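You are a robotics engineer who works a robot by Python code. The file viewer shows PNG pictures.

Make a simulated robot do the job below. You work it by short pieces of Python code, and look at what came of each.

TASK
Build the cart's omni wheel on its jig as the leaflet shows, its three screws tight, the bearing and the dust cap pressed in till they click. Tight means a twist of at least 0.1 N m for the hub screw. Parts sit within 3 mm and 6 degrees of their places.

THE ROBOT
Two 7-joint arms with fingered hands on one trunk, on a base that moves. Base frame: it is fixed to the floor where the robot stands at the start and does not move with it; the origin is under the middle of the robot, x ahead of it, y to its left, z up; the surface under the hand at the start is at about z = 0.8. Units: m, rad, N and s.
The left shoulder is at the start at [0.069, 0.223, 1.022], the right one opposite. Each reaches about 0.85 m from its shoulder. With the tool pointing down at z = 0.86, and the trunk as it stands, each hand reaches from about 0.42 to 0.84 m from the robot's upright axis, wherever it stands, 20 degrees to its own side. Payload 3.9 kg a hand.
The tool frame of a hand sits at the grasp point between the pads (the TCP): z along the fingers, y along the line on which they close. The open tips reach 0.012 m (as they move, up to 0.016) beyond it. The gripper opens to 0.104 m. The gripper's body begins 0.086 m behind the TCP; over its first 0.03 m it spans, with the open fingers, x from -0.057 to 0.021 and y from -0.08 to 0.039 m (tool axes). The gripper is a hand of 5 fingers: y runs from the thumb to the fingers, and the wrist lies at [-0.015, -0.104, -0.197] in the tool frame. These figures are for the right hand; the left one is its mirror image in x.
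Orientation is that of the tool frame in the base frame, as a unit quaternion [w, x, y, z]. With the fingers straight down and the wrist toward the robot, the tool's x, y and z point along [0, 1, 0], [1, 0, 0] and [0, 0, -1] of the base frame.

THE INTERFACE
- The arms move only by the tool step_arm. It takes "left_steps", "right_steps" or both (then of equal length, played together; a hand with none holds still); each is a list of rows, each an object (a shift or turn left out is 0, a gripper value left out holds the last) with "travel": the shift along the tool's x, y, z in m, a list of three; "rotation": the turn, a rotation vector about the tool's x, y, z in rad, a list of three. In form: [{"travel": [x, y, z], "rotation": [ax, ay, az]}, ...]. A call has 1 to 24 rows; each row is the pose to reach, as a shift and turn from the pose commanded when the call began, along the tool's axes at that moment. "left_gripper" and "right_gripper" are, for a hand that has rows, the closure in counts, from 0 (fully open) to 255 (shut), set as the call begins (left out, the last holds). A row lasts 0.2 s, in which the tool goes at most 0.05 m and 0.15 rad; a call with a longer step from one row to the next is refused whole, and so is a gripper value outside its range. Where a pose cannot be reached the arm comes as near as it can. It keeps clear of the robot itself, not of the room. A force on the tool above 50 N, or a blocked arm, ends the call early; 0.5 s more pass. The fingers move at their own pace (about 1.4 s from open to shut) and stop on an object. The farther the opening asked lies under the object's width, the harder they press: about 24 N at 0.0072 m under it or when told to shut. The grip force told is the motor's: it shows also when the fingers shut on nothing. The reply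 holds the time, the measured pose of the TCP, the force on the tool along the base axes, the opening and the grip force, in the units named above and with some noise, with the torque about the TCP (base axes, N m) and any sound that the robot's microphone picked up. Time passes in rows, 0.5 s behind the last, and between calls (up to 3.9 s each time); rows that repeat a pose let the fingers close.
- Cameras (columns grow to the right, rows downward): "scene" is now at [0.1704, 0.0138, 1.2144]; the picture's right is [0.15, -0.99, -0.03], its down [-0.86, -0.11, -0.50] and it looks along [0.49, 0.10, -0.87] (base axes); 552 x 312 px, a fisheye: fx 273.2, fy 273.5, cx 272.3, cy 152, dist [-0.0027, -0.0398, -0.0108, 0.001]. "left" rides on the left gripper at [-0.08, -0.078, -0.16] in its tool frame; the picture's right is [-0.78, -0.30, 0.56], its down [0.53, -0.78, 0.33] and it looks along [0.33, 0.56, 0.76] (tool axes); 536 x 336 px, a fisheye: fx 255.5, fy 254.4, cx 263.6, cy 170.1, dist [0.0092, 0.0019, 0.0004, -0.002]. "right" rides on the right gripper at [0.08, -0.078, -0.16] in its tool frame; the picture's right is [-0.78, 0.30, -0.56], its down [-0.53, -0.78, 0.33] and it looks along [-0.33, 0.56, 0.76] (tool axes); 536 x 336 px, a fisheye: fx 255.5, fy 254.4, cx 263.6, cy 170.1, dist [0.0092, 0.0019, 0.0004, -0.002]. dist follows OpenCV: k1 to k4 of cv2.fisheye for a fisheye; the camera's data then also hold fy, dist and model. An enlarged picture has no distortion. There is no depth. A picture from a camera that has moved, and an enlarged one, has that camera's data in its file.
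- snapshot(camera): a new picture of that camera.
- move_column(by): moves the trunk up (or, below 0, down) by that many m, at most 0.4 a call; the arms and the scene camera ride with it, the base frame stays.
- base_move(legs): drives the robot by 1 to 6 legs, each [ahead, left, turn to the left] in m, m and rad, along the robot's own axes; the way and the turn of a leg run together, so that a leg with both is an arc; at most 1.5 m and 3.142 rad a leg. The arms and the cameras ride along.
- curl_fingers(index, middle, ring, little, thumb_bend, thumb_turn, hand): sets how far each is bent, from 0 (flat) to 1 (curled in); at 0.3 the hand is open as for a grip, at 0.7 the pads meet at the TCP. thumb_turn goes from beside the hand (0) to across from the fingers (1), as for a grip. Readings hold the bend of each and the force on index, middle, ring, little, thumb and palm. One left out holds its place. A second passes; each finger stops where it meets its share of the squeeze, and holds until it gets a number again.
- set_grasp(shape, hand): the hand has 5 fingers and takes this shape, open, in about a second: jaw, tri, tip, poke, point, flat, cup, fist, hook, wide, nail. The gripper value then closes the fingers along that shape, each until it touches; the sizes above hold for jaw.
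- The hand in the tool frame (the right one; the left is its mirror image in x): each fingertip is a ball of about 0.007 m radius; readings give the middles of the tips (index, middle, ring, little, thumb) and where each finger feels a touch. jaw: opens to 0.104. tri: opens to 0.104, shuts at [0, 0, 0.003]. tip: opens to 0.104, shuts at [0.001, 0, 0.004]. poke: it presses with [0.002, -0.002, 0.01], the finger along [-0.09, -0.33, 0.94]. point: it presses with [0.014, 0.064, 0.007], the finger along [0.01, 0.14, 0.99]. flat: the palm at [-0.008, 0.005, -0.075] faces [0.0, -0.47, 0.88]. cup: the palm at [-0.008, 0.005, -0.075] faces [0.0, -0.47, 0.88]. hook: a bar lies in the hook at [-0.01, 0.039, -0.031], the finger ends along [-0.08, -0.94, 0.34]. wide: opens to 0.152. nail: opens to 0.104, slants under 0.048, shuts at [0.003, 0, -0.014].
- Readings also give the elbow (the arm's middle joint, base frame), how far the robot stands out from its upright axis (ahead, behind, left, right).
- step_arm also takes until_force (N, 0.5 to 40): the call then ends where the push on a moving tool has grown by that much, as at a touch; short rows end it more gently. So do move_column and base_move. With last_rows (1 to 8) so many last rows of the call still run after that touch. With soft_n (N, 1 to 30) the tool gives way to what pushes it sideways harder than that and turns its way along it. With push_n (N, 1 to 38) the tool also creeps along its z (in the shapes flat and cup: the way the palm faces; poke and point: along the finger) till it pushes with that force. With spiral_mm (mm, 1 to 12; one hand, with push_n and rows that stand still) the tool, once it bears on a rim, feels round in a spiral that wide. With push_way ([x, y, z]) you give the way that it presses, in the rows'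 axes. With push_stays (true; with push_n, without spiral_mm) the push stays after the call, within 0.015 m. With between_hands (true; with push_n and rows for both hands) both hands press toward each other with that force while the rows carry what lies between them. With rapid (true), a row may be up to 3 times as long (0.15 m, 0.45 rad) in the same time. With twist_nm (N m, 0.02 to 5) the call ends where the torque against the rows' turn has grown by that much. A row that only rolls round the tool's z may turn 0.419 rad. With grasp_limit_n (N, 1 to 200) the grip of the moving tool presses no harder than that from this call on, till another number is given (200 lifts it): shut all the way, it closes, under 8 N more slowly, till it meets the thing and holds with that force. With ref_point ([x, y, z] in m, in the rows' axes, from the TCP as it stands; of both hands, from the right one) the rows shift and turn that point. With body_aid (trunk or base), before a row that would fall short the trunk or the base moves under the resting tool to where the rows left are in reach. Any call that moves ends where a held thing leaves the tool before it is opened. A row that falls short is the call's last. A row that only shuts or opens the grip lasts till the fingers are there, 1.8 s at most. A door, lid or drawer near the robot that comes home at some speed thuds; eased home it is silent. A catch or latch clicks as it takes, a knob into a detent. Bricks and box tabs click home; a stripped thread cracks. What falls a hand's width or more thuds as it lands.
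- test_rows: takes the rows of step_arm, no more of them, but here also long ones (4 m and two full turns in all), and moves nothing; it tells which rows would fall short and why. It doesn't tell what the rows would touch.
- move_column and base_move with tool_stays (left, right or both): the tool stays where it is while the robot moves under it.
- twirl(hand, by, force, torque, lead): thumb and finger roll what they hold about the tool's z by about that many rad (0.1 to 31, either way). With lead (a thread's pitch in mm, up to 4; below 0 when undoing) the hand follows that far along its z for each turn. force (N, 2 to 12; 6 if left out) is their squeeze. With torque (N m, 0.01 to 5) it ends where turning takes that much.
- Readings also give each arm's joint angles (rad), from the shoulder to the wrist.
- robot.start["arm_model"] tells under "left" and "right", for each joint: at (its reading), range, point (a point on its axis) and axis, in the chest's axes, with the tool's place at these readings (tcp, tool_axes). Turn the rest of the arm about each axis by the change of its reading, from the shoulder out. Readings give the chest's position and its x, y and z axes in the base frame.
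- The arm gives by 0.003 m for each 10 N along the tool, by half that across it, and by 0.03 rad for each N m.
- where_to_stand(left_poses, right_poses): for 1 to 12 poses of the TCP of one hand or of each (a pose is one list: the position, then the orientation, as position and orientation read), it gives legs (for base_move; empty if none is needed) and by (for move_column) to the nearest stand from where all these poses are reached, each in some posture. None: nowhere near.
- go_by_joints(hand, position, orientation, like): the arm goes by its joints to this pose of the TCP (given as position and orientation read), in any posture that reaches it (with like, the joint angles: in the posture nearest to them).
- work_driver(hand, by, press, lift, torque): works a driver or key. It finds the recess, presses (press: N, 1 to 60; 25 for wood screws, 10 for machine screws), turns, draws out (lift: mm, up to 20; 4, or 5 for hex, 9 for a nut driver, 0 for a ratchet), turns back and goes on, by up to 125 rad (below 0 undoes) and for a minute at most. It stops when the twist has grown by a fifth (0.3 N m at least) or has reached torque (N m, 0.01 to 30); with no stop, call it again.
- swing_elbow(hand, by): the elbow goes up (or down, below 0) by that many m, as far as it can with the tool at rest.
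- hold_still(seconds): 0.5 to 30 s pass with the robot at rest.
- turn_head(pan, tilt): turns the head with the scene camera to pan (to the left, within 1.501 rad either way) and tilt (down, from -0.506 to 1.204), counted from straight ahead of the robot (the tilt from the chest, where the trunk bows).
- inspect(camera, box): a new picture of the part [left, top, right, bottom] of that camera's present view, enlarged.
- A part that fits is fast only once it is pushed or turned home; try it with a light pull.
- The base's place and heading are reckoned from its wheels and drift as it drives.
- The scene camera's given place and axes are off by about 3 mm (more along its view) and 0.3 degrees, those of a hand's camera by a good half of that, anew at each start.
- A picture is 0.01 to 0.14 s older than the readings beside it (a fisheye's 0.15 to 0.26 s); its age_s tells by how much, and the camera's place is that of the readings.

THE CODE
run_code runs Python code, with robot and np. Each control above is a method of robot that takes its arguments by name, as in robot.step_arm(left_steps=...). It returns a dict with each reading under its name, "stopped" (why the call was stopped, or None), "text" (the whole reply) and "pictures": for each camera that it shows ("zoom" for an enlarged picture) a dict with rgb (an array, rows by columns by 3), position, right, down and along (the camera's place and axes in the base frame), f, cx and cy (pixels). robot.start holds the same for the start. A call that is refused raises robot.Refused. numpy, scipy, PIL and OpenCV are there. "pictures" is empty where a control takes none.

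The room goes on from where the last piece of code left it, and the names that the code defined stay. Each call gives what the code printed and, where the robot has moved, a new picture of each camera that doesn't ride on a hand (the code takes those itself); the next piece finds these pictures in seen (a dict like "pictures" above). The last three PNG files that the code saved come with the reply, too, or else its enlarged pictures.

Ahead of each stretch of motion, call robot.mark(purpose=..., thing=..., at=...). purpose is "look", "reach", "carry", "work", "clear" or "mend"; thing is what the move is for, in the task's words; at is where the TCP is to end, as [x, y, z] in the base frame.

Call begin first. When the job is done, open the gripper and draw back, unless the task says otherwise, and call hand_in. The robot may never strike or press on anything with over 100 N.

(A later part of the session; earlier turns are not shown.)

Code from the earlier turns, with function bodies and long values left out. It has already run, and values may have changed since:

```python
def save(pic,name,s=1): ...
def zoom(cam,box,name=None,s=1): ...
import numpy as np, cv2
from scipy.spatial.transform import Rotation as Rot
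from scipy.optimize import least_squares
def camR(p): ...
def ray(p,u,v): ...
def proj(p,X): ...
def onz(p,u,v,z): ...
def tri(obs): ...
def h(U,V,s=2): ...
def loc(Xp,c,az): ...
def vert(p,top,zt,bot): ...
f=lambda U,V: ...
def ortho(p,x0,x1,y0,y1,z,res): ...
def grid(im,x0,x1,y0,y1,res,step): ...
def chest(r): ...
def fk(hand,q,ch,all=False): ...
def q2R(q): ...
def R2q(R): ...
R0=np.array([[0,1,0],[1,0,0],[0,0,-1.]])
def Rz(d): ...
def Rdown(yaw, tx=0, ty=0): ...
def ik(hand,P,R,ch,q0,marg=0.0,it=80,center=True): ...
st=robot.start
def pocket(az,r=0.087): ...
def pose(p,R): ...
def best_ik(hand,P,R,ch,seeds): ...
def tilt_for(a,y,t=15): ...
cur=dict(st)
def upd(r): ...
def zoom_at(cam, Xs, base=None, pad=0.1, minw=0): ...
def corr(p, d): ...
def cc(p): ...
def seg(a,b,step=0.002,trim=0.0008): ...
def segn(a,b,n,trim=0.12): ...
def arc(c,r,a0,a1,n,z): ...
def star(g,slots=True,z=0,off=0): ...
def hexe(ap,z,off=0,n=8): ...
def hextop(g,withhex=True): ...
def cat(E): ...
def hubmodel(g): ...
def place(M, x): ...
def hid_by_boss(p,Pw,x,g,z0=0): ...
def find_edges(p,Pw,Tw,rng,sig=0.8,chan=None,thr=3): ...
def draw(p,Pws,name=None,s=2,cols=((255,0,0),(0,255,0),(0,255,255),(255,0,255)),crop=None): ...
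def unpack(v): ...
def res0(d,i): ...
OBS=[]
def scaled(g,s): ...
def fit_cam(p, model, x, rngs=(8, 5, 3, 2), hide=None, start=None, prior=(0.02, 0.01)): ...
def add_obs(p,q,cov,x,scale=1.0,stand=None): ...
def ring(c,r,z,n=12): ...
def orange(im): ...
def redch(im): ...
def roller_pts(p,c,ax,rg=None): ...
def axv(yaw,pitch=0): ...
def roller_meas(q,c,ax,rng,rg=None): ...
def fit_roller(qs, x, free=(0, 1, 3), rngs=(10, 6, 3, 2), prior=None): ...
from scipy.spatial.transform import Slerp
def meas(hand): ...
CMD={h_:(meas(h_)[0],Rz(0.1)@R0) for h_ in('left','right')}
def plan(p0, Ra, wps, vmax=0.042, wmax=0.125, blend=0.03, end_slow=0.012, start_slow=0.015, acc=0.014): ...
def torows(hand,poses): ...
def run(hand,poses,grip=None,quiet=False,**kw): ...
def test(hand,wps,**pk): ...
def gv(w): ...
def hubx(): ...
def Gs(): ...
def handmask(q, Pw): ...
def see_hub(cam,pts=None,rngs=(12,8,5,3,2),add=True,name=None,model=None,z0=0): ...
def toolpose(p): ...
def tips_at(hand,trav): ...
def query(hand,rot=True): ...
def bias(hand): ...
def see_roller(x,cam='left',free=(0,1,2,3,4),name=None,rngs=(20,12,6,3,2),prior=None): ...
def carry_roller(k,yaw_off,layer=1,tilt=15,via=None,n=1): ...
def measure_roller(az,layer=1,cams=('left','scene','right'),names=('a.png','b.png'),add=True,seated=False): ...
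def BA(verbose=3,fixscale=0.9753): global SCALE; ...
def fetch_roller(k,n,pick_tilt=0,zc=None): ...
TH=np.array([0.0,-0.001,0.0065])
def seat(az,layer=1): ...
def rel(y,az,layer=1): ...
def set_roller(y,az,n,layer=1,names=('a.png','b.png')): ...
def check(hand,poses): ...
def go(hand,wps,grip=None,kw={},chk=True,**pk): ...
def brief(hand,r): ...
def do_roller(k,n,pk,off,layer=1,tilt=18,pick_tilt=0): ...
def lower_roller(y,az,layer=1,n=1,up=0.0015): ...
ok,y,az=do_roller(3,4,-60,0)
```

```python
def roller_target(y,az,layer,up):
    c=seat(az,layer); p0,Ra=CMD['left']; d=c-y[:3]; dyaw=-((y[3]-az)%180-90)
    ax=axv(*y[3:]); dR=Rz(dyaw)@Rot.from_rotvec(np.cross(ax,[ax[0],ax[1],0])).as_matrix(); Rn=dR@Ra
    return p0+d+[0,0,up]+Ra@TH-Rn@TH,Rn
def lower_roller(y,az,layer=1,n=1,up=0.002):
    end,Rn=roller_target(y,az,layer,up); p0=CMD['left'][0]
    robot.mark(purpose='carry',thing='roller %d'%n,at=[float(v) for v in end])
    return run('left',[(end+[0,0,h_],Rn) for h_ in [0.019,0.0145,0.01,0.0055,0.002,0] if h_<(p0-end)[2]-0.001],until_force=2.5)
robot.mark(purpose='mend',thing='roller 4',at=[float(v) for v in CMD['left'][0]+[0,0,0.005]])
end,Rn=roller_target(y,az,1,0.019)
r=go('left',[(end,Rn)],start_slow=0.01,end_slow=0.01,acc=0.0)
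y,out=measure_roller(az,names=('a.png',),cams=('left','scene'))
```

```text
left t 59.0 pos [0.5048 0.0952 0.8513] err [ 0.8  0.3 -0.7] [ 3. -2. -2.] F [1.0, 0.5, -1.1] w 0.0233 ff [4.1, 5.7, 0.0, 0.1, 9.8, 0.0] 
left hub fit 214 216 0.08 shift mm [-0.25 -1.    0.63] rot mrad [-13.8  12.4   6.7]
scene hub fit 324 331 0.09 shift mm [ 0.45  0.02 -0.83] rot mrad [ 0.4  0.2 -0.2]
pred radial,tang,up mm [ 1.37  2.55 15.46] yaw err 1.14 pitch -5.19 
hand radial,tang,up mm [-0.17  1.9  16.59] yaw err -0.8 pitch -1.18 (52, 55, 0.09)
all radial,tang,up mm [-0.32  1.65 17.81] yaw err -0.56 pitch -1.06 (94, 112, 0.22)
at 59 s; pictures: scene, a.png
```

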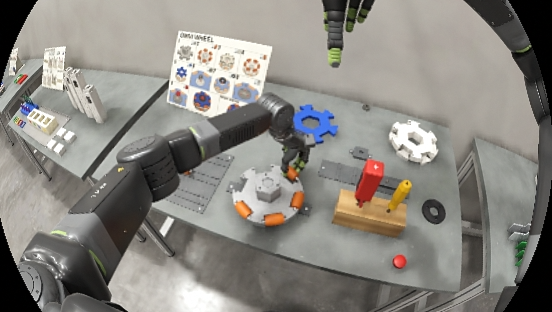

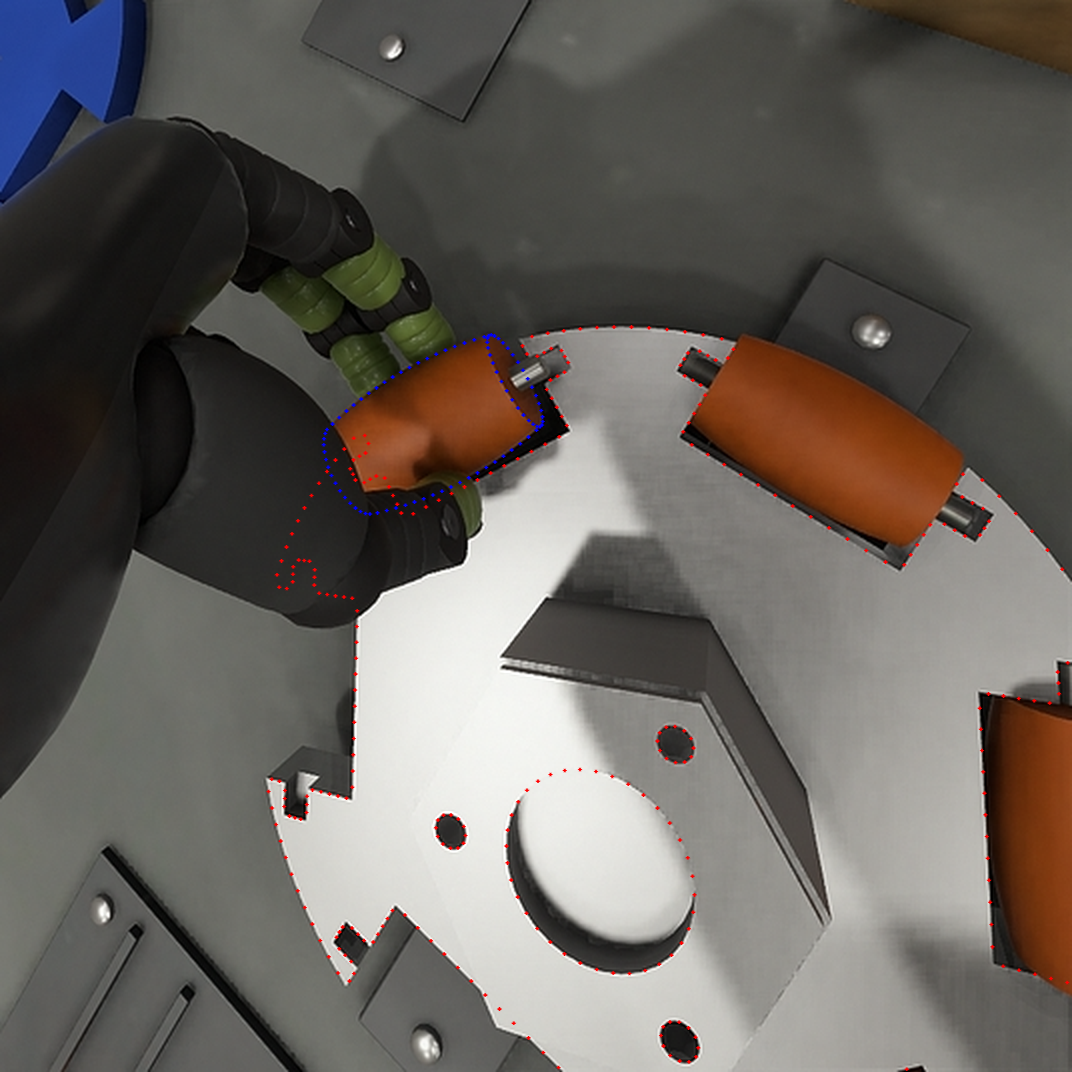

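```python
OBS[:]=OBS[:-2]
y,out=measure_roller(az,names=('a.png',),cams=('left','scene'))
print(robot.snapshot(camera='left')['pictures']['left']['age_s'])
```

```text
left hub fit 212 214 0.08 shift mm [-0.26 -1.    0.63] rot mrad [-13.8  12.4   6.7]
scene hub fit 322 330 0.09 shift mm [ 0.45  0.02 -0.83] rot mrad [ 0.4  0.2 -0.2]
pred radial,tang,up mm [ 1.37  2.55 15.46] yaw err 1.14 pitch -5.19 
hand radial,tang,up mm [-0.17  1.91 16.57] yaw err -0.8 pitch -1.18 (53, 56, 0.08)
all radial,tang,up mm [-0.32  1.66 17.8 ] yaw err -0.55 pitch -1.06 (95, 111, 0.23)
0.231
at 59 s; pictures: a.png
```

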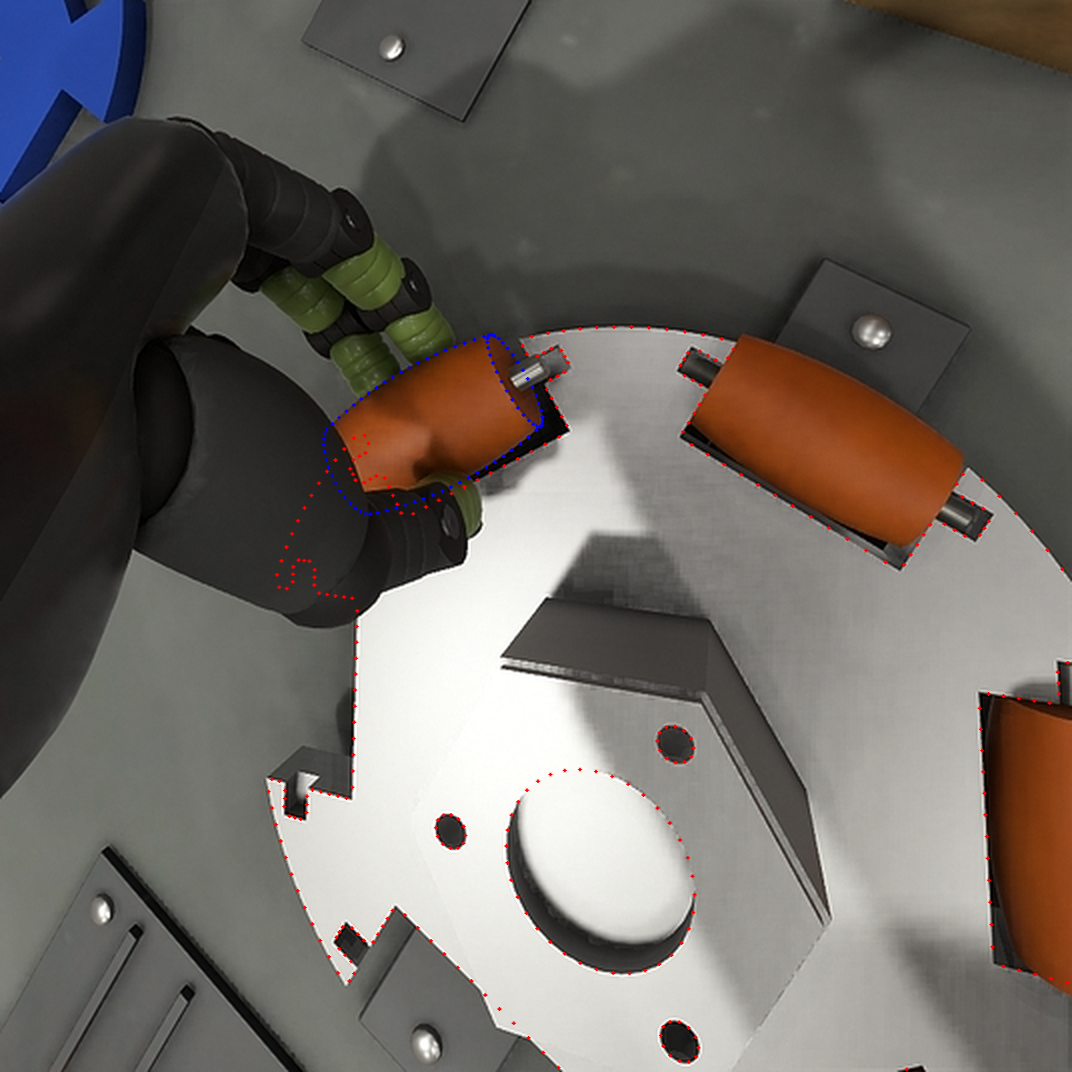

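```python
OBS[:]=OBS[:-2]
r=upd(robot.hold_still(seconds=0.5)); brief('left',r)
y,out=measure_roller(az,names=('a.png',),cams=('left','scene'))
```

```text
left t 59.5 pos [0.5048 0.095  0.8513] err [ 0.8  0.1 -0.7] [ 3. -2. -2.] F [0.4, 0.1, -0.2] w 0.0233 ff [4.3, 5.7, 0.0, 0.0, 9.9, 0.0] 
left hub fit 209 213 0.06 shift mm [ 0.51  0.97 -0.39] rot mrad [ 0.4  1.7 -0.3]
scene hub fit 327 329 0.09 shift mm [ 0.45  0.1  -0.86] rot mrad [ 0.4  0.2 -0.1]
pred radial,tang,up mm [ 2.16  1.21 16.53] yaw err 1.14 pitch -5.19 
hand radial,tang,up mm [ 0.58  0.61 17.51] yaw err -0.45 pitch -2.17 (54, 56, 0.06)
all radial,tang,up mm [ 0.44  0.45 18.41] yaw err -0.27 pitch -2.08 (100, 113, 0.18)
at 60 s; pictures: scene, a.png
```

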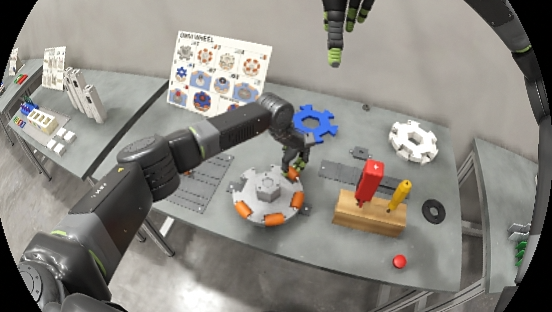

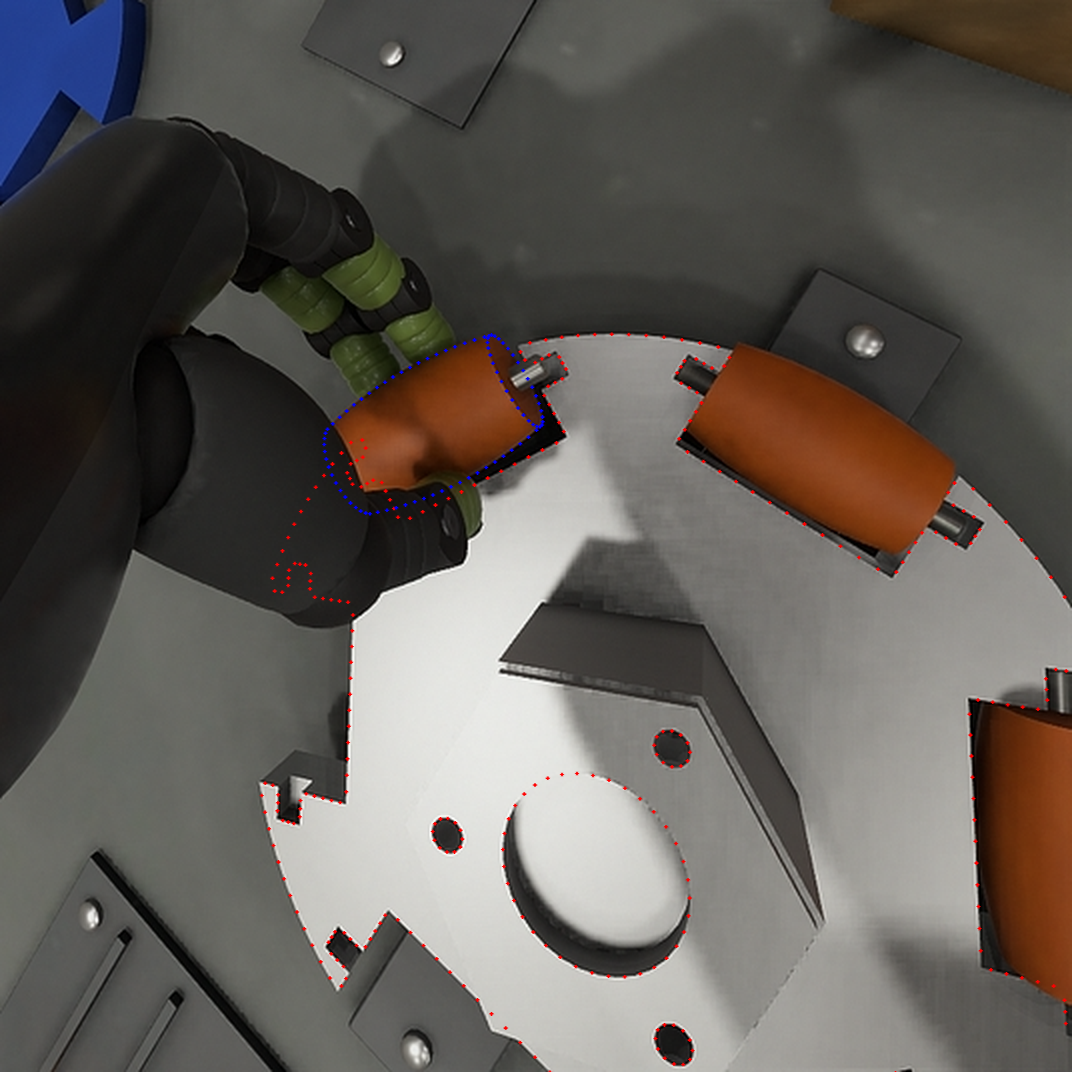

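```python
def ease(ps,p0):
    a=ps[-2] if len(ps)>1 else p0; b=ps[-1]; sl=Slerp([0,1],Rot.from_matrix([a[1],b[1]]))
    return ps[:-1]+[(a[0]+t*(b[0]-a[0]),sl(t).as_matrix()) for t in(0.85,0.98,1.0)]
def go(hand,wps,grip=None,kw={},chk=True,settle=False,**pk):
    ps=plan(*CMD[hand],wps,**pk)
    if settle: ps=ease(ps,CMD[hand])
    if chk: check(hand,ps)
    return run(hand,ps,grip,**kw)
ok,y=set_roller(y,az,4,names=('b.png','c.png'))
```

```text
left t 61.2 pos [0.5041 0.0932 0.8369] err [0. 0. 0.] [-4.  0.  6.] F [0.6, 0.0, 0.9] w 0.0219 ff [4.7, 4.8, 0.0, 0.0, 10.7, 0.0] STOP:stopped in row 5 (left hand): the force on the tool changed by as much as was asked; the commanded pose now lies on the row's line, as far along as th
left hub fit 196 203 0.07 shift mm [0.42 1.59 0.07] rot mrad [-0.2  1.1  0.4]
scene hub fit 309 316 0.1 shift mm [ 0.6   0.14 -0.9 ] rot mrad [ 0.2  0.1 -0.1]
pred radial,tang,up mm [ 3.3  -0.95  1.56] yaw err 1.85 pitch -3.52 
hand radial,tang,up mm [ 2.51  1.09 -9.  ] yaw err -6.7 pitch -15.99 (20, 28, 0.52)
all radial,tang,up mm [ 2.51  1.13 -9.44] yaw err -6.72 pitch -15.1 (23, 38, 0.4)
NOT DOWN
at 61 s; pictures: scene, b.png, c.png
```

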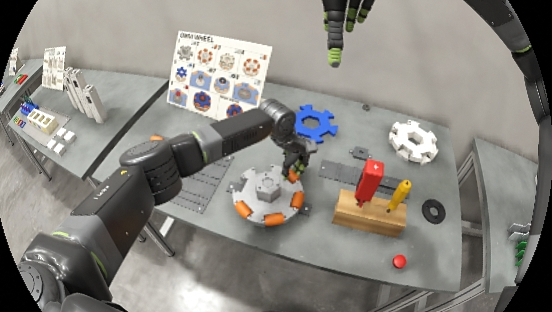

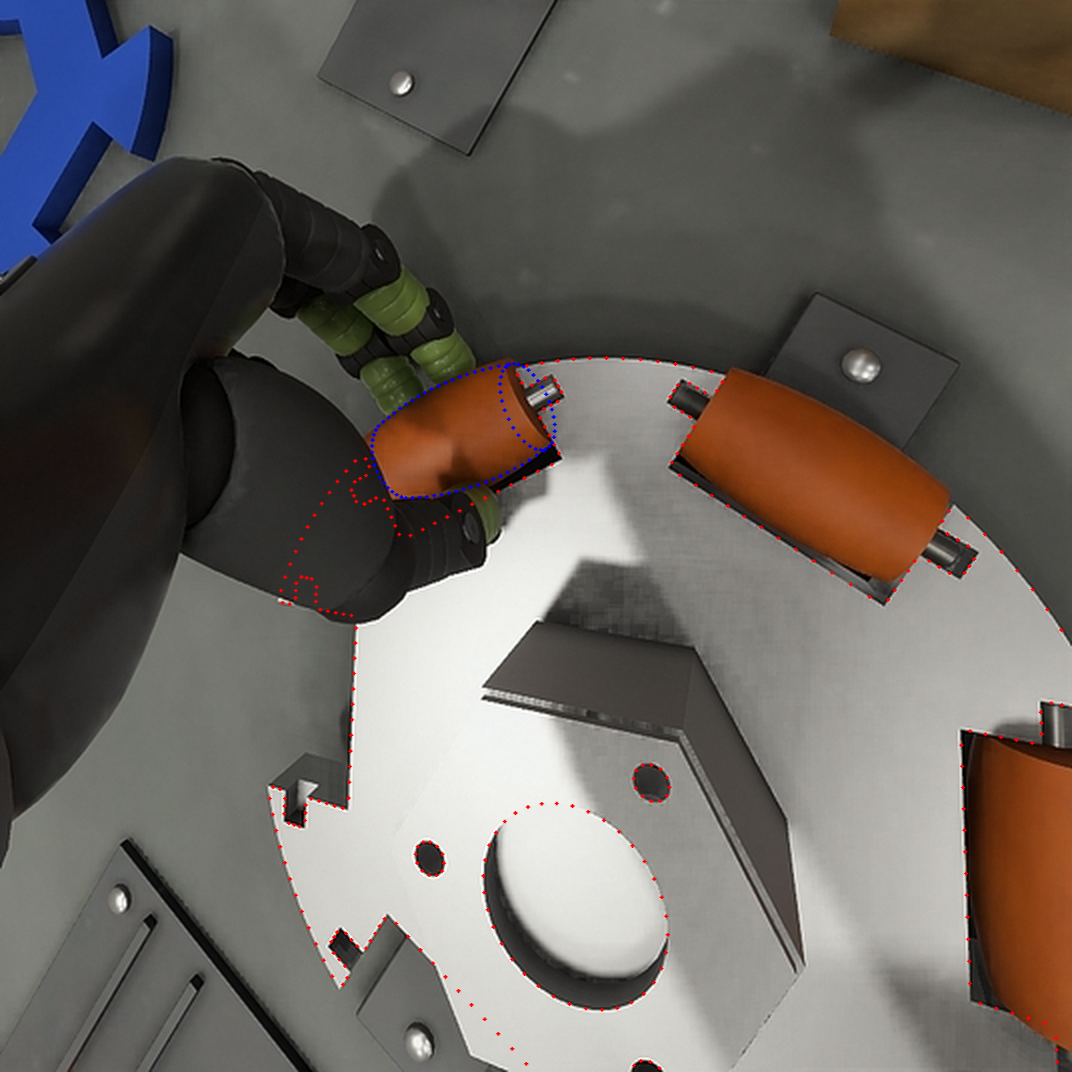

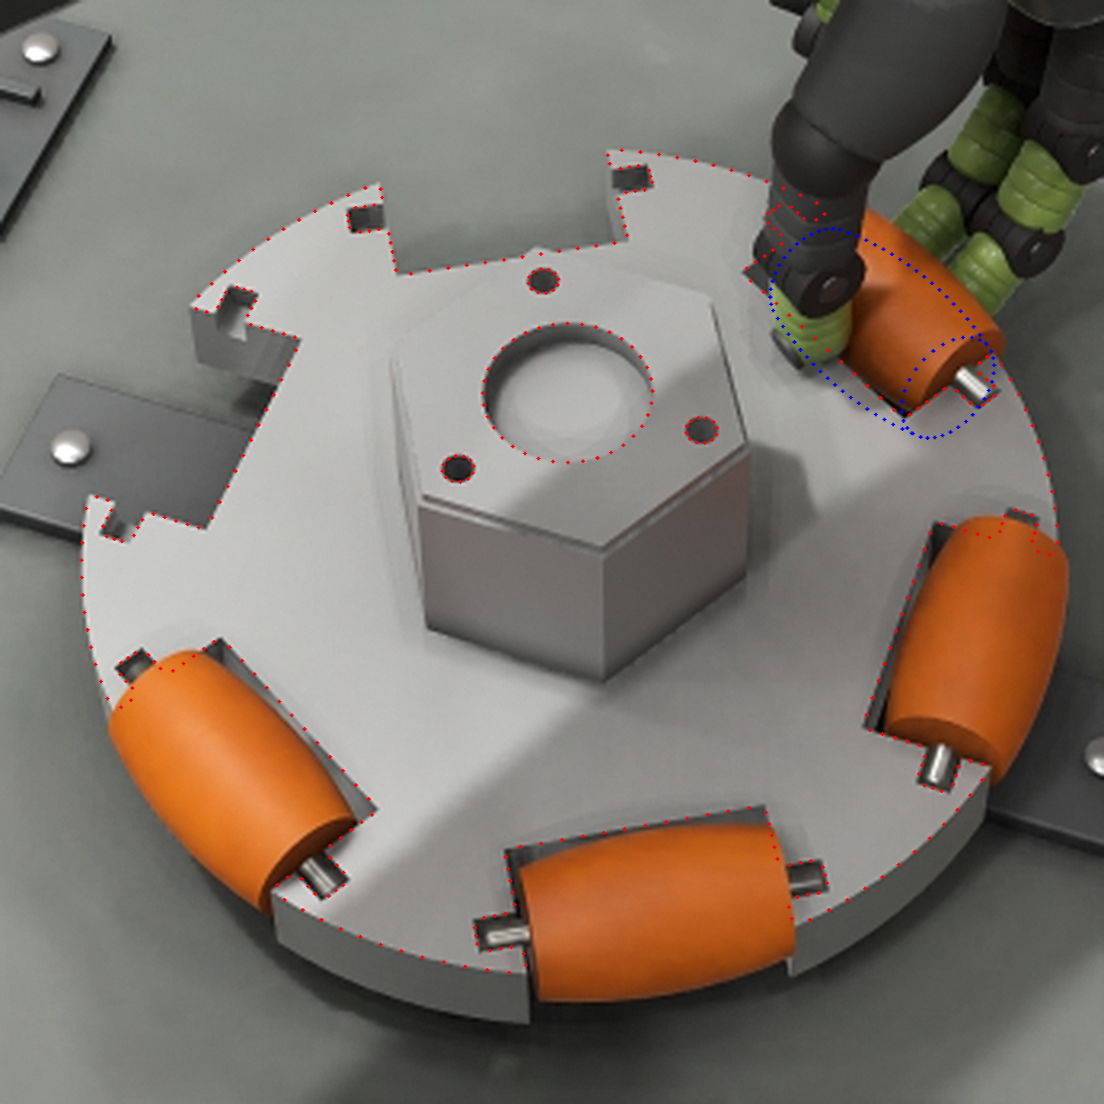

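```python
def measure_roller(az,layer=1,cams=('left','scene'),names=('a.png','b.png'),add=True,seated=False):
    P_,R_=meas('left'); c=seat(az,layer); ax=R_[:,0]
    xr=np.r_[P_+R_@TH,np.degrees(np.arctan2(ax[1],ax[0])),np.degrees(np.arcsin(ax[2]))]
    if seated: xr[:3]=c; xr[4]=0
    qs=[]; x=hubx(); out={}
    for cam in cams:
        pts=np.vstack([ring(x,0.1,c[2]),ring(x,0.03,x[2]+0.046)]) if cam!='left' else np.vstack([ring(c,0.075,c[2]),ring(x,0.03,x[2]+0.046)])
        p,q=see_hub(cam,pts=pts,add=add,model=None if layer==1 else layer2model(),z0=0 if layer==1 else DZ2)
        if cam=='left':
            out['hubq']=q
            pz=zoom_at(cam,np.array([xr[:3]+s*0.045*ax for s in(-1,1)]),minw=90)
            for k_ in('position','right','down','along'): pz[k_]=q[k_]
            dR=camR(q).T@camR(cc(p))
            if not seated: xr[:3]=q['position']+dR@(xr[:3]-cc(p)['position'])
            q=pz
        qs.append(q)
    best=None; ay=az+90 if np.cos(np.radians(az+90-xr[3]))>0 else az-90
    inits=[xr]+[np.r_[xr[:3]+d*ax+[0,0,dz],ay,0] for d,dz in((0,0),(0.002,0.001),(-0.002,0.001),(0,0.003))]
    for x_ in inits:
        t=fit_roller(qs[:1],x_,free=(0,1,2,3,4),rngs=(14,10,6,3,2),prior=[0.002,0.002,0.002,3,3]); sc_=t[1]*(1-min(t[3],0.9))
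        if best is None or sc_>best[0]: best=(sc_,t)
    y1,a,b,m=best[1]
    y,a2,b2,m2=fit_roller(qs,y1,free=(0,1,2,3,4),rngs=(4,3,2),prior=[0.003,0.003,0.003,5,5])
    for nm,yy,inf in(('hand',y1,(a,b,m)),('all',y,(a2,b2,m2))):
        print(nm,'radial,tang,up mm',np.round(rel(yy,az,layer),2),'yaw err',round((yy[3]-az)%180-90,2),'pitch',round(yy[4],2),inf)
    Mh=place(hubmodel(Gs()) if layer==1 else layer2model(),x)[0]; out['good']=a>=33 and m<0.25
    for q,nm in zip([out['hubq']]+qs[1:],names): draw(q,[Mh,(lambda t:t[0][t[2]>=0])(roller_pts(q,y[:3],axv(*y[3:])))],nm,cols=((255,0,0),(0,0,255)))
    return y,out
y,out=measure_roller(az,names=('a.png','b.png'),add=False)
```

```text
left hub fit 199 206 0.07 shift mm [0.42 1.59 0.07] rot mrad [-0.1  1.1  0.4]
scene hub fit 310 316 0.1 shift mm [ 0.6   0.14 -0.9 ] rot mrad [ 0.3  0.1 -0.1]
hand radial,tang,up mm [ 1.59 -4.41  0.85] yaw err -8.96 pitch -1.27 (16, 22, 0.23)
all radial,tang,up mm [ 1.85 -3.46  1.01] yaw err -8.3 pitch -8.77 (34, 48, 0.44)
at 61 s; pictures: a.png, b.png
```

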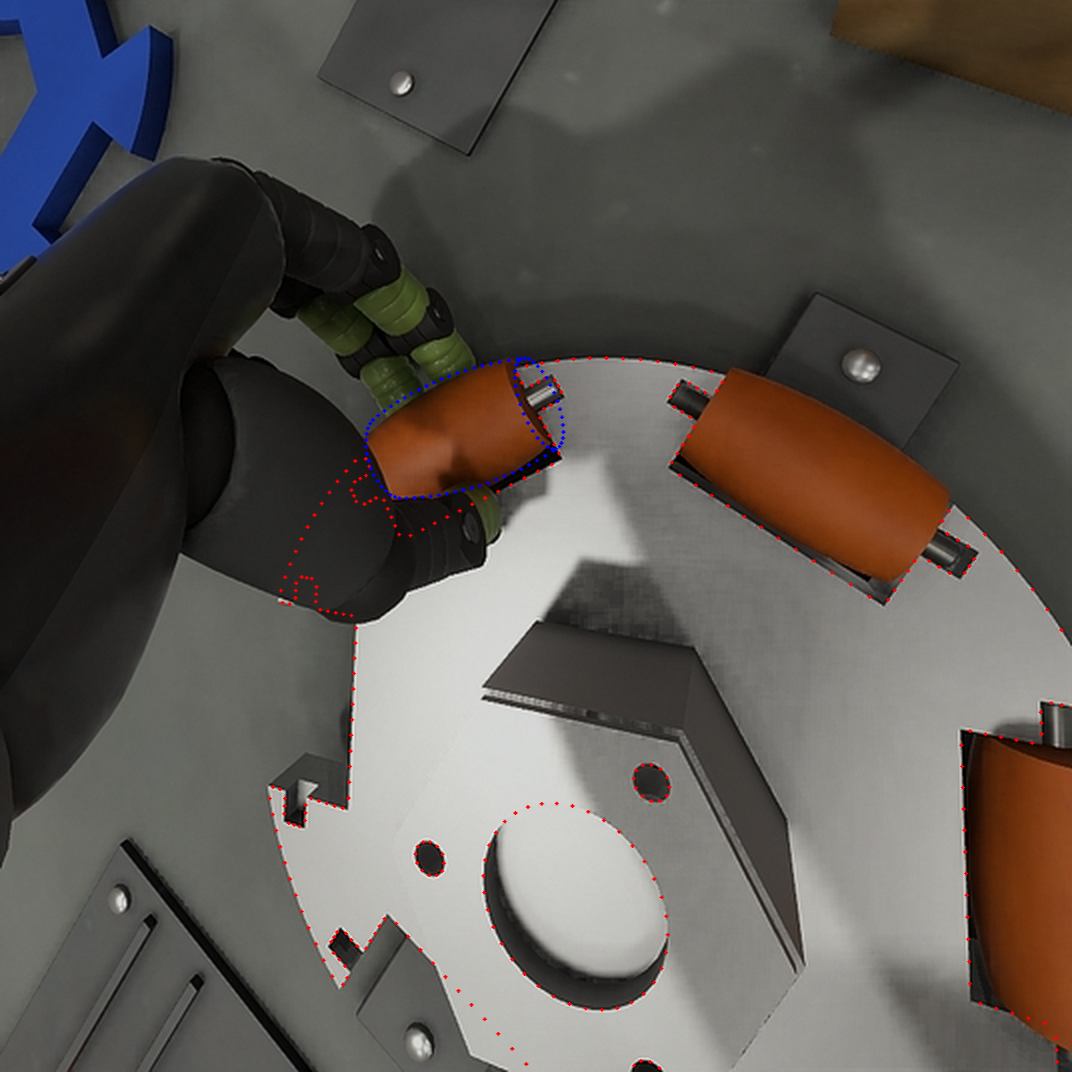

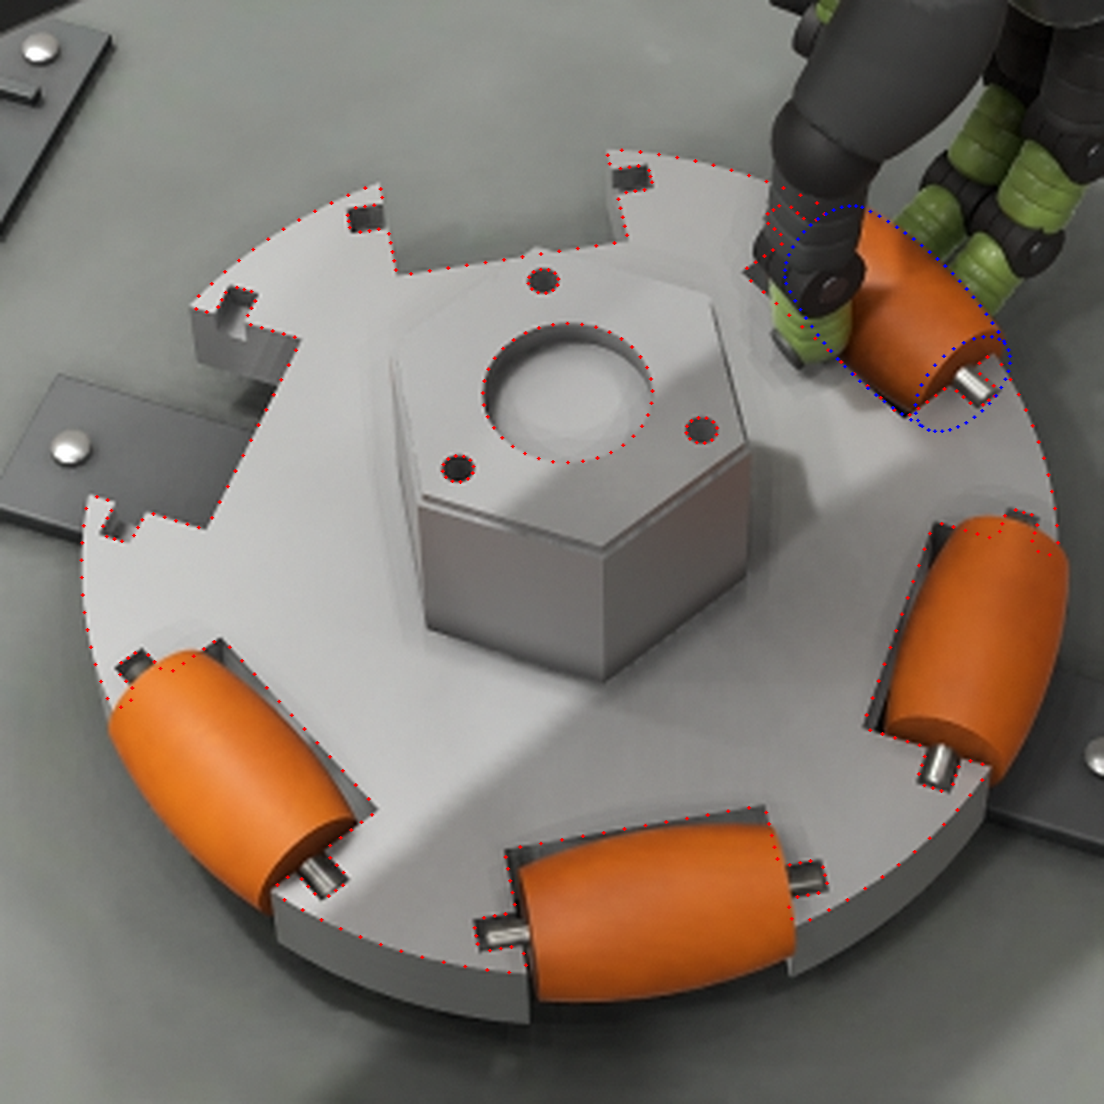

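```python
def fit_roller(qs,x,free=(0,1,3),rngs=(10,6,3,2),prior=None,vis=None):
    x=np.array(x,float); xi=x.copy(); free=list(free)
    for rng in rngs:
        ms=[]
        for q in qs:
            e,n,ok=roller_meas(q,x[:3],axv(*x[3:]),rng)
            if vis is not None: ok=ok&vis(q,roller_pts(q,x[:3],axv(*x[3:]))[0],x)
            ms.append((e,n,ok))
        def f(v):
            y=x.copy(); y[free]=v
            out=[((proj(q,roller_pts(q,y[:3],axv(*y[3:]))[0])-e)*n).sum(1)[ok] for q,(e,n,ok) in zip(qs,ms)]
            if prior is not None: out.append(0.3*(y-xi)/np.array(prior))
            return np.concatenate(out)
        s=least_squares(f,x[free],loss='cauchy',f_scale=max(0.4,rng/5),x_scale=np.array([1e-3]*3+[1,1])[free]); x[free]=s.x
    return x,int((np.abs(s.fun)<0.8).sum()),len(s.fun),round(float(np.median(np.abs(s.fun))),2)
def measure_roller(az,layer=1,cams=('left','scene'),names=('a.png','b.png'),add=True,seated=False):
    P_,R_=meas('left'); c=seat(az,layer); ax=R_[:,0]
    xr=np.r_[P_+R_@TH,np.degrees(np.arctan2(ax[1],ax[0])),np.degrees(np.arcsin(ax[2]))]
    if seated: xr[:3]=c; xr[4]=0
    qs=[]; x=hubx(); out={}
    def vis(q,P,y):
        t=(P-y[:3])@R_; v=~((P[:,2]<c[2]+0.0055)&(np.abs(t[:,0])>0.021))
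        if q['cam']=='left': v&=(t[:,0]<-0.013)|((t[:,1]>0)&(t[:,0]<0.0195))
        return v
    for cam in cams:
        pts=np.vstack([ring(x,0.1,c[2]),ring(x,0.03,x[2]+0.046)]) if cam!='left' else np.vstack([ring(c,0.075,c[2]),ring(x,0.03,x[2]+0.046)])
        p,q=see_hub(cam,pts=pts,add=add,model=None if layer==1 else layer2model(),z0=0 if layer==1 else DZ2)
        if cam=='left':
            pz=zoom_at(cam,np.array([xr[:3]+s*0.045*ax for s in(-1,1)]),minw=90)
            for k_ in('position','right','down','along'): pz[k_]=q[k_]
            dR=camR(q).T@camR(cc(p))
            if not seated: xr[:3]=q['position']+dR@(xr[:3]-cc(p)['position'])
            q=pz
        qs.append(q)
    best=None; ay=az+90 if np.cos(np.radians(az+90-xr[3]))>0 else az-90
    inits=[xr]+[np.r_[xr[:3]+d*ax+[0,0,dz],ay,0] for d,dz in((0,0),(0.002,0.001),(-0.002,0.001))]+[np.r_[c[:2],xr[2]+dz,ay,0] for dz in(0,0.002)]
    for x_ in inits:
        t=fit_roller(qs[:1],x_,free=(0,1,2,3,4),rngs=(14,10,6,3,2),prior=[0.002,0.002,0.002,3,3],vis=vis); sc_=t[1]*(1-min(t[3],0.9))
        if best is None or sc_>best[0]: best=(sc_,t)
    y1,a,b,m=best[1]
    y,a2,b2,m2=fit_roller(qs,y1,free=(0,1,2,3,4),rngs=(4,3,2),prior=[0.003,0.003,0.003,5,5],vis=vis)
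    for nm,yy,inf in(('hand',y1,(a,b,m)),('all',y,(a2,b2,m2))):
        print(nm,'radial,tang,up mm',np.round(rel(yy,az,layer),2),'yaw err',round((yy[3]-az)%180-90,2),'pitch',round(yy[4],2),inf)
    Mh=place(hubmodel(Gs()) if layer==1 else layer2model(),x)[0]; out['good']=a>=30 and m<0.25
    for q,nm in zip(qs,names): draw(q,[Mh,(lambda t:t[0][(t[2]>=0)&vis(q,t[0],y)])(roller_pts(q,y[:3],axv(*y[3:])))],nm,cols=((255,0,0),(0,0,255)))
    return y,out
y,out=measure_roller(az,names=('a.png','b.png'),add=False)
```

```text
left hub fit 197 203 0.07 shift mm [0.42 1.59 0.07] rot mrad [-0.2  1.1  0.4]
scene hub fit 311 318 0.1 shift mm [ 0.6   0.14 -0.91] rot mrad [ 0.2  0.1 -0.1]
hand radial,tang,up mm [ 0.37 -0.77  2.8 ] yaw err -0.06 pitch -0.08 (32, 32, 0.05)
all radial,tang,up mm [ 0.18 -0.81  3.78] yaw err 0.33 pitch 0.55 (58, 71, 0.14)
at 61 s; pictures: a.png, b.png
```

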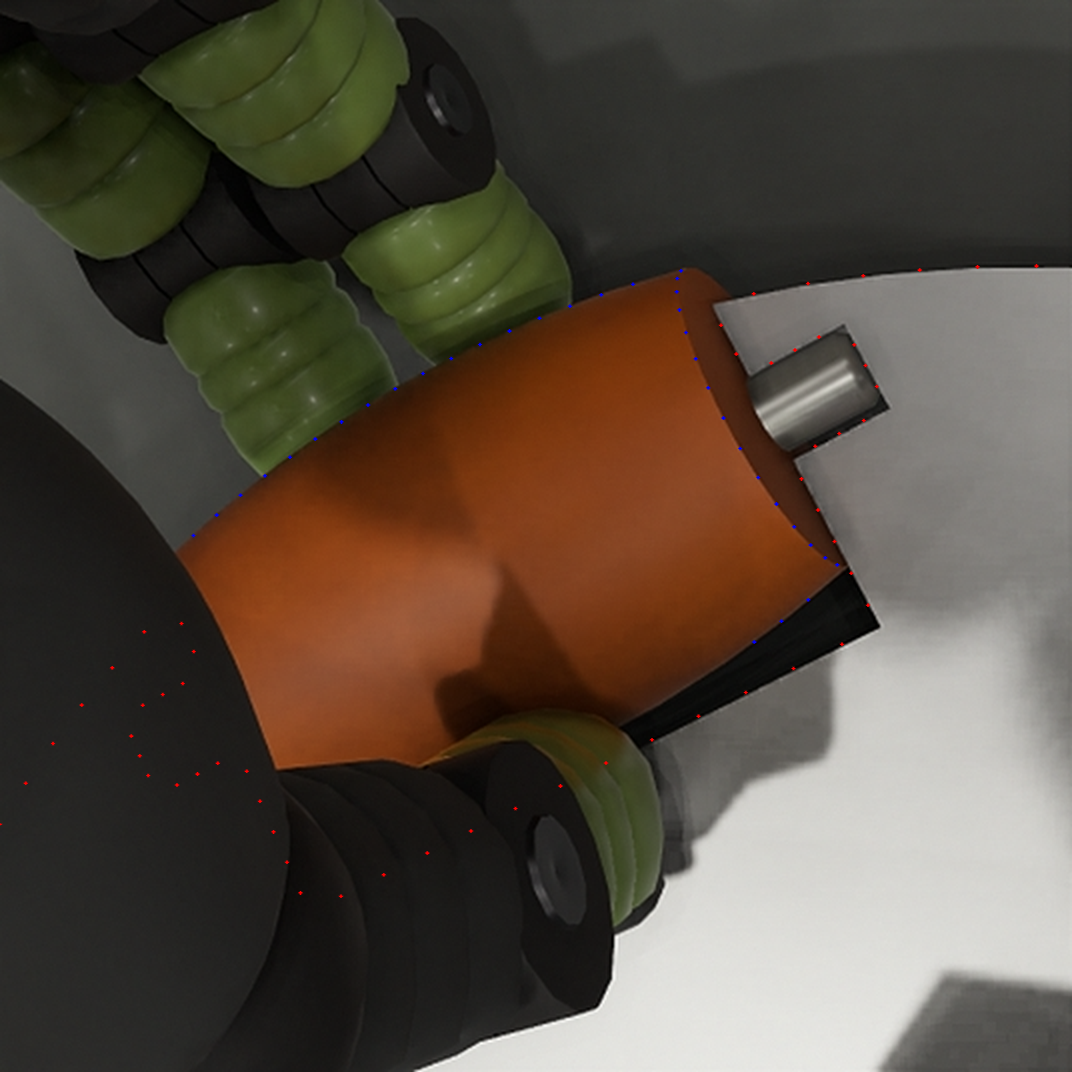

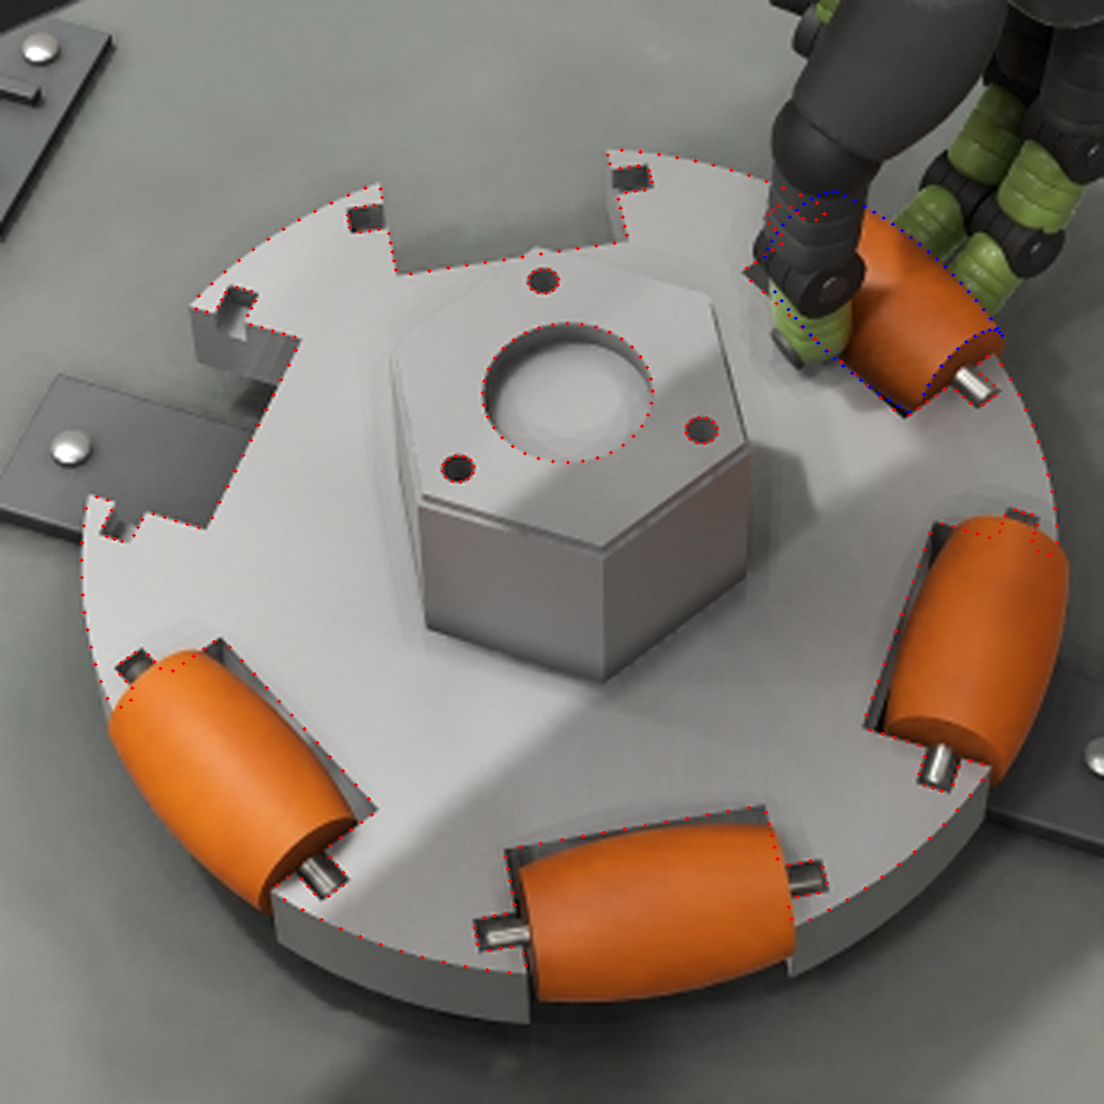

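```python
def release_roller(az,n,layer=1,names=('b.png','c.png')):
    robot.mark(purpose='clear',thing='roller %d'%n,at=[float(v) for v in CMD['left'][0]])
    run('left',[CMD['left']],grip=gv(0.044),quiet=True)
    y,out=measure_roller(az,layer,names=names,seated=True); e=rel(y,az,layer)
    ok=abs(e[2])<1.5 and abs(y[4])<1.5 and abs(e[0])<1.3; print('SEATED' if ok else 'NOT SEATED?'); return ok,y
def set_roller(y,az,n,layer=1,names=('b.png','c.png')):
    r=lower_roller(y,az,layer,n,up=0.002)
    if r['stopped']: CMD['left']=query('left')
    y,out=measure_roller(az,layer,names=names,add=False); e=rel(y,az,layer)
    if out['good'] and 0<e[2]<5.5 and abs(e[0])<1.8 and abs(e[1])<1.6: return release_roller(az,n,layer,names)
    print('NOT DOWN'); return False,y
MOUNT=np.array([-0.0800,-0.0780,-0.1605]); MR=np.array([[-0.7762,-0.2965,0.5563],[0.5351,-0.7764,0.333],[0.3333,0.5562,0.7613]])
def in_hand():
    # roller's place in the tool frame, from the hand camera alone
    P_,R_=meas('left'); pz=zoom_at('left',np.array([P_+R_@[s*0.045,0,0.006] for s in(-1,1)]),minw=90)
    pz['position']=R0@MOUNT; pz['right'],pz['down'],pz['along']=MR@R0.T; q=cc(pz)
    vis=lambda q,P,y:(lambda t:(t[:,0]<-0.013)|((t[:,1]>0)&(t[:,0]<0.0195)))((P-y[:3])@R0)
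    ts_=[fit_roller([q],np.r_[R0@[d,-0.001,0.0065],90,0],free=(0,1,2,3,4),rngs=(14,10,6,3,2),prior=[0.002,0.002,0.002,3,3],vis=vis) for d in(0,0.002,-0.002)]
    t=max(ts_,key=lambda t:t[1]*(1-min(t[3],0.9))); th=R0.T@t[0][:3]; print('in hand',np.round(th*1000,1),np.round(t[0][3:],1),t[1:])
    return th if t[1]>30 and t[3]<0.25 else np.array([0,-0.001,0.0065])
def carry_roller(k,yaw_off,layer=1,tilt=18,n=1):
    az=hubx()[3]+k; yaw=az+yaw_off; Rt=Rdown(yaw,tilt if yaw_off==0 else -tilt)
    c=seat(az,layer); P=c+[0,0,0.023]-Rt@TH
    p0,Ra=CMD['left']; top=hubx()[2]+0.046
    d=P[:2]-p0[:2]; t=np.clip((hubx()[:2]-p0[:2])@d/(d@d),0,1); near=np.linalg.norm(p0[:2]+t*d-hubx()[:2])
    zc=max(P[2]+0.026,top+0.045) if near<0.08 else P[2]+0.026
    wps=[([p0[0],p0[1],p0[2]+0.03],Ra,0.012),([p0[0]+0.15*d[0],p0[1]+0.15*d[1],zc],Slerp([0,1],Rot.from_matrix([Ra,Rt]))(0.15).as_matrix(),0.025),([P[0],P[1],zc],Rt,0.02),(P,Rt)]
    robot.mark(purpose='carry',thing='roller %d'%n,at=[float(v) for v in c-Rt@TH])
    r=go('left',wps,start_slow=0.008,end_slow=0.008,acc=0.012,settle=True)
    return az,Rt,c
def do_roller(k,n,pk,off,layer=1,tilt=18,pick_tilt=0):
    global TH
    fetch_roller(k,n,pick_tilt); TH=in_hand()
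    az,Rt,c=carry_roller(pk,off,layer,tilt=tilt,n=n)
    y,out=measure_roller(az,layer,names=('a.png',))
    e=rel(y,az,layer); assert out['good'] and abs(e[0])<6 and abs(e[1])<6 and 18<e[2]<31,e
    if abs(e[1])>1.6:
        end,Rn=roller_target(y,az,layer,0.0185); go('left',[(end,Rn)],settle=True,chk=False)
        y,out=measure_roller(az,layer,names=('a.png',),add=False); assert out['good']
    ok,y=set_roller(y,az,n,layer,names=('b.png','c.png')); print(cur['left_joint angles'])
    return ok,y,az
ok,y=release_roller(az,4,names=())
assert ok
ok,y,az=do_roller(4,5,0,0)
```

```text
left hub fit 192 194 0.08 shift mm [-0.07 -0.2  -0.61] rot mrad [-2.   1.7 -0.4]
scene hub fit 305 309 0.1 shift mm [ 0.49  0.1  -0.82] rot mrad [ 0.   0.  -0.2]
hand radial,tang,up mm [-0.41 -0.52 -0.41] yaw err 0.03 pitch 0.08 (36, 36, 0.08)
all radial,tang,up mm [-0.55 -0.6   0.4 ] yaw err 0.22 pitch 0.48 (63, 64, 0.08)
SEATED
left t 67.1 pos [0.4863 0.4262 0.8273] err [1.  0.  2.3] [2. 1. 0.] F [0.1, -0.2, -0.3] w 0.0471 ff [0.1, 0.0, 0.0, 0.1, 0.1, 0.1] 
left t 68.8 pos [0.4859 0.4274 0.8286] err [0.6 1.2 3.6] [ 1. -2.  0.] F [1.5, -0.3, 1.0] w 0.0232 ff [4.2, 3.3, 0.0, 0.0, 6.8, 0.0] 
in hand [ 0.3 -2.8 10.3] [89.4 -0.7] (48, 51, 0.09)
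left t 72.2 pos [0.5187 0.1815 0.8611] err [-1.3  0.2 -0.3] [1. 2. 1.] F [0.5, -0.2, 0.0] w 0.0219 ff [4.5, 4.0, 0.1, 0.1, 8.3, 0.0] 
left hub fit 201 206 0.1 shift mm [ 0.11  1.67 -0.84] rot mrad [-3.1 -0.1  0.6]
scene hub fit 316 318 0.1 shift mm [ 0.55 -0.01 -0.85] rot mrad [ 0.1 -0.1 -0.2]
hand radial,tang,up mm [-0.82 -0.12 22.95] yaw err -2.8 pitch -1.9 (44, 48, 0.1)
all radial,tang,up mm [-0.91 -0.31 23.73] yaw err -2.69 pitch -1.75 (100, 121, 0.17)
left t 74.2 pos [0.52   0.1822 0.8417] err [0. 0. 0.] [ 2. -4. -4.] F [-0.1, 1.3, 2.2] w 0.0219 ff [5.1, 3.0, 0.0, 0.1, 8.5, 0.0] STOP:stopped in row 6 (left hand): the force on the tool changed by as much as was asked; the commanded pose now lies on the row's line, as far along as th
left hub fit 186 194 0.1 shift mm [0.57 1.76 0.33] rot mrad [-1.8 -2.  -0.4]
scene hub fit 292 300 0.11 shift mm [ 0.47  0.23 -0.77] rot mrad [-0.1 -0.2 -0.3]
hand radial,tang,up mm [0.66 0.24 1.96] yaw err 1.62 pitch -1.82 (18, 18, 0.13)
all radial,tang,up mm [0.55 0.03 2.91] yaw err 1.39 pitch -4.62 (59, 65, 0.15)
NOT DOWN
[1.052, 0.288, -1.23, 1.063, 0.731, -1.354, 1.148]
at 74 s; pictures: scene, a.png, b.png, c.png
```

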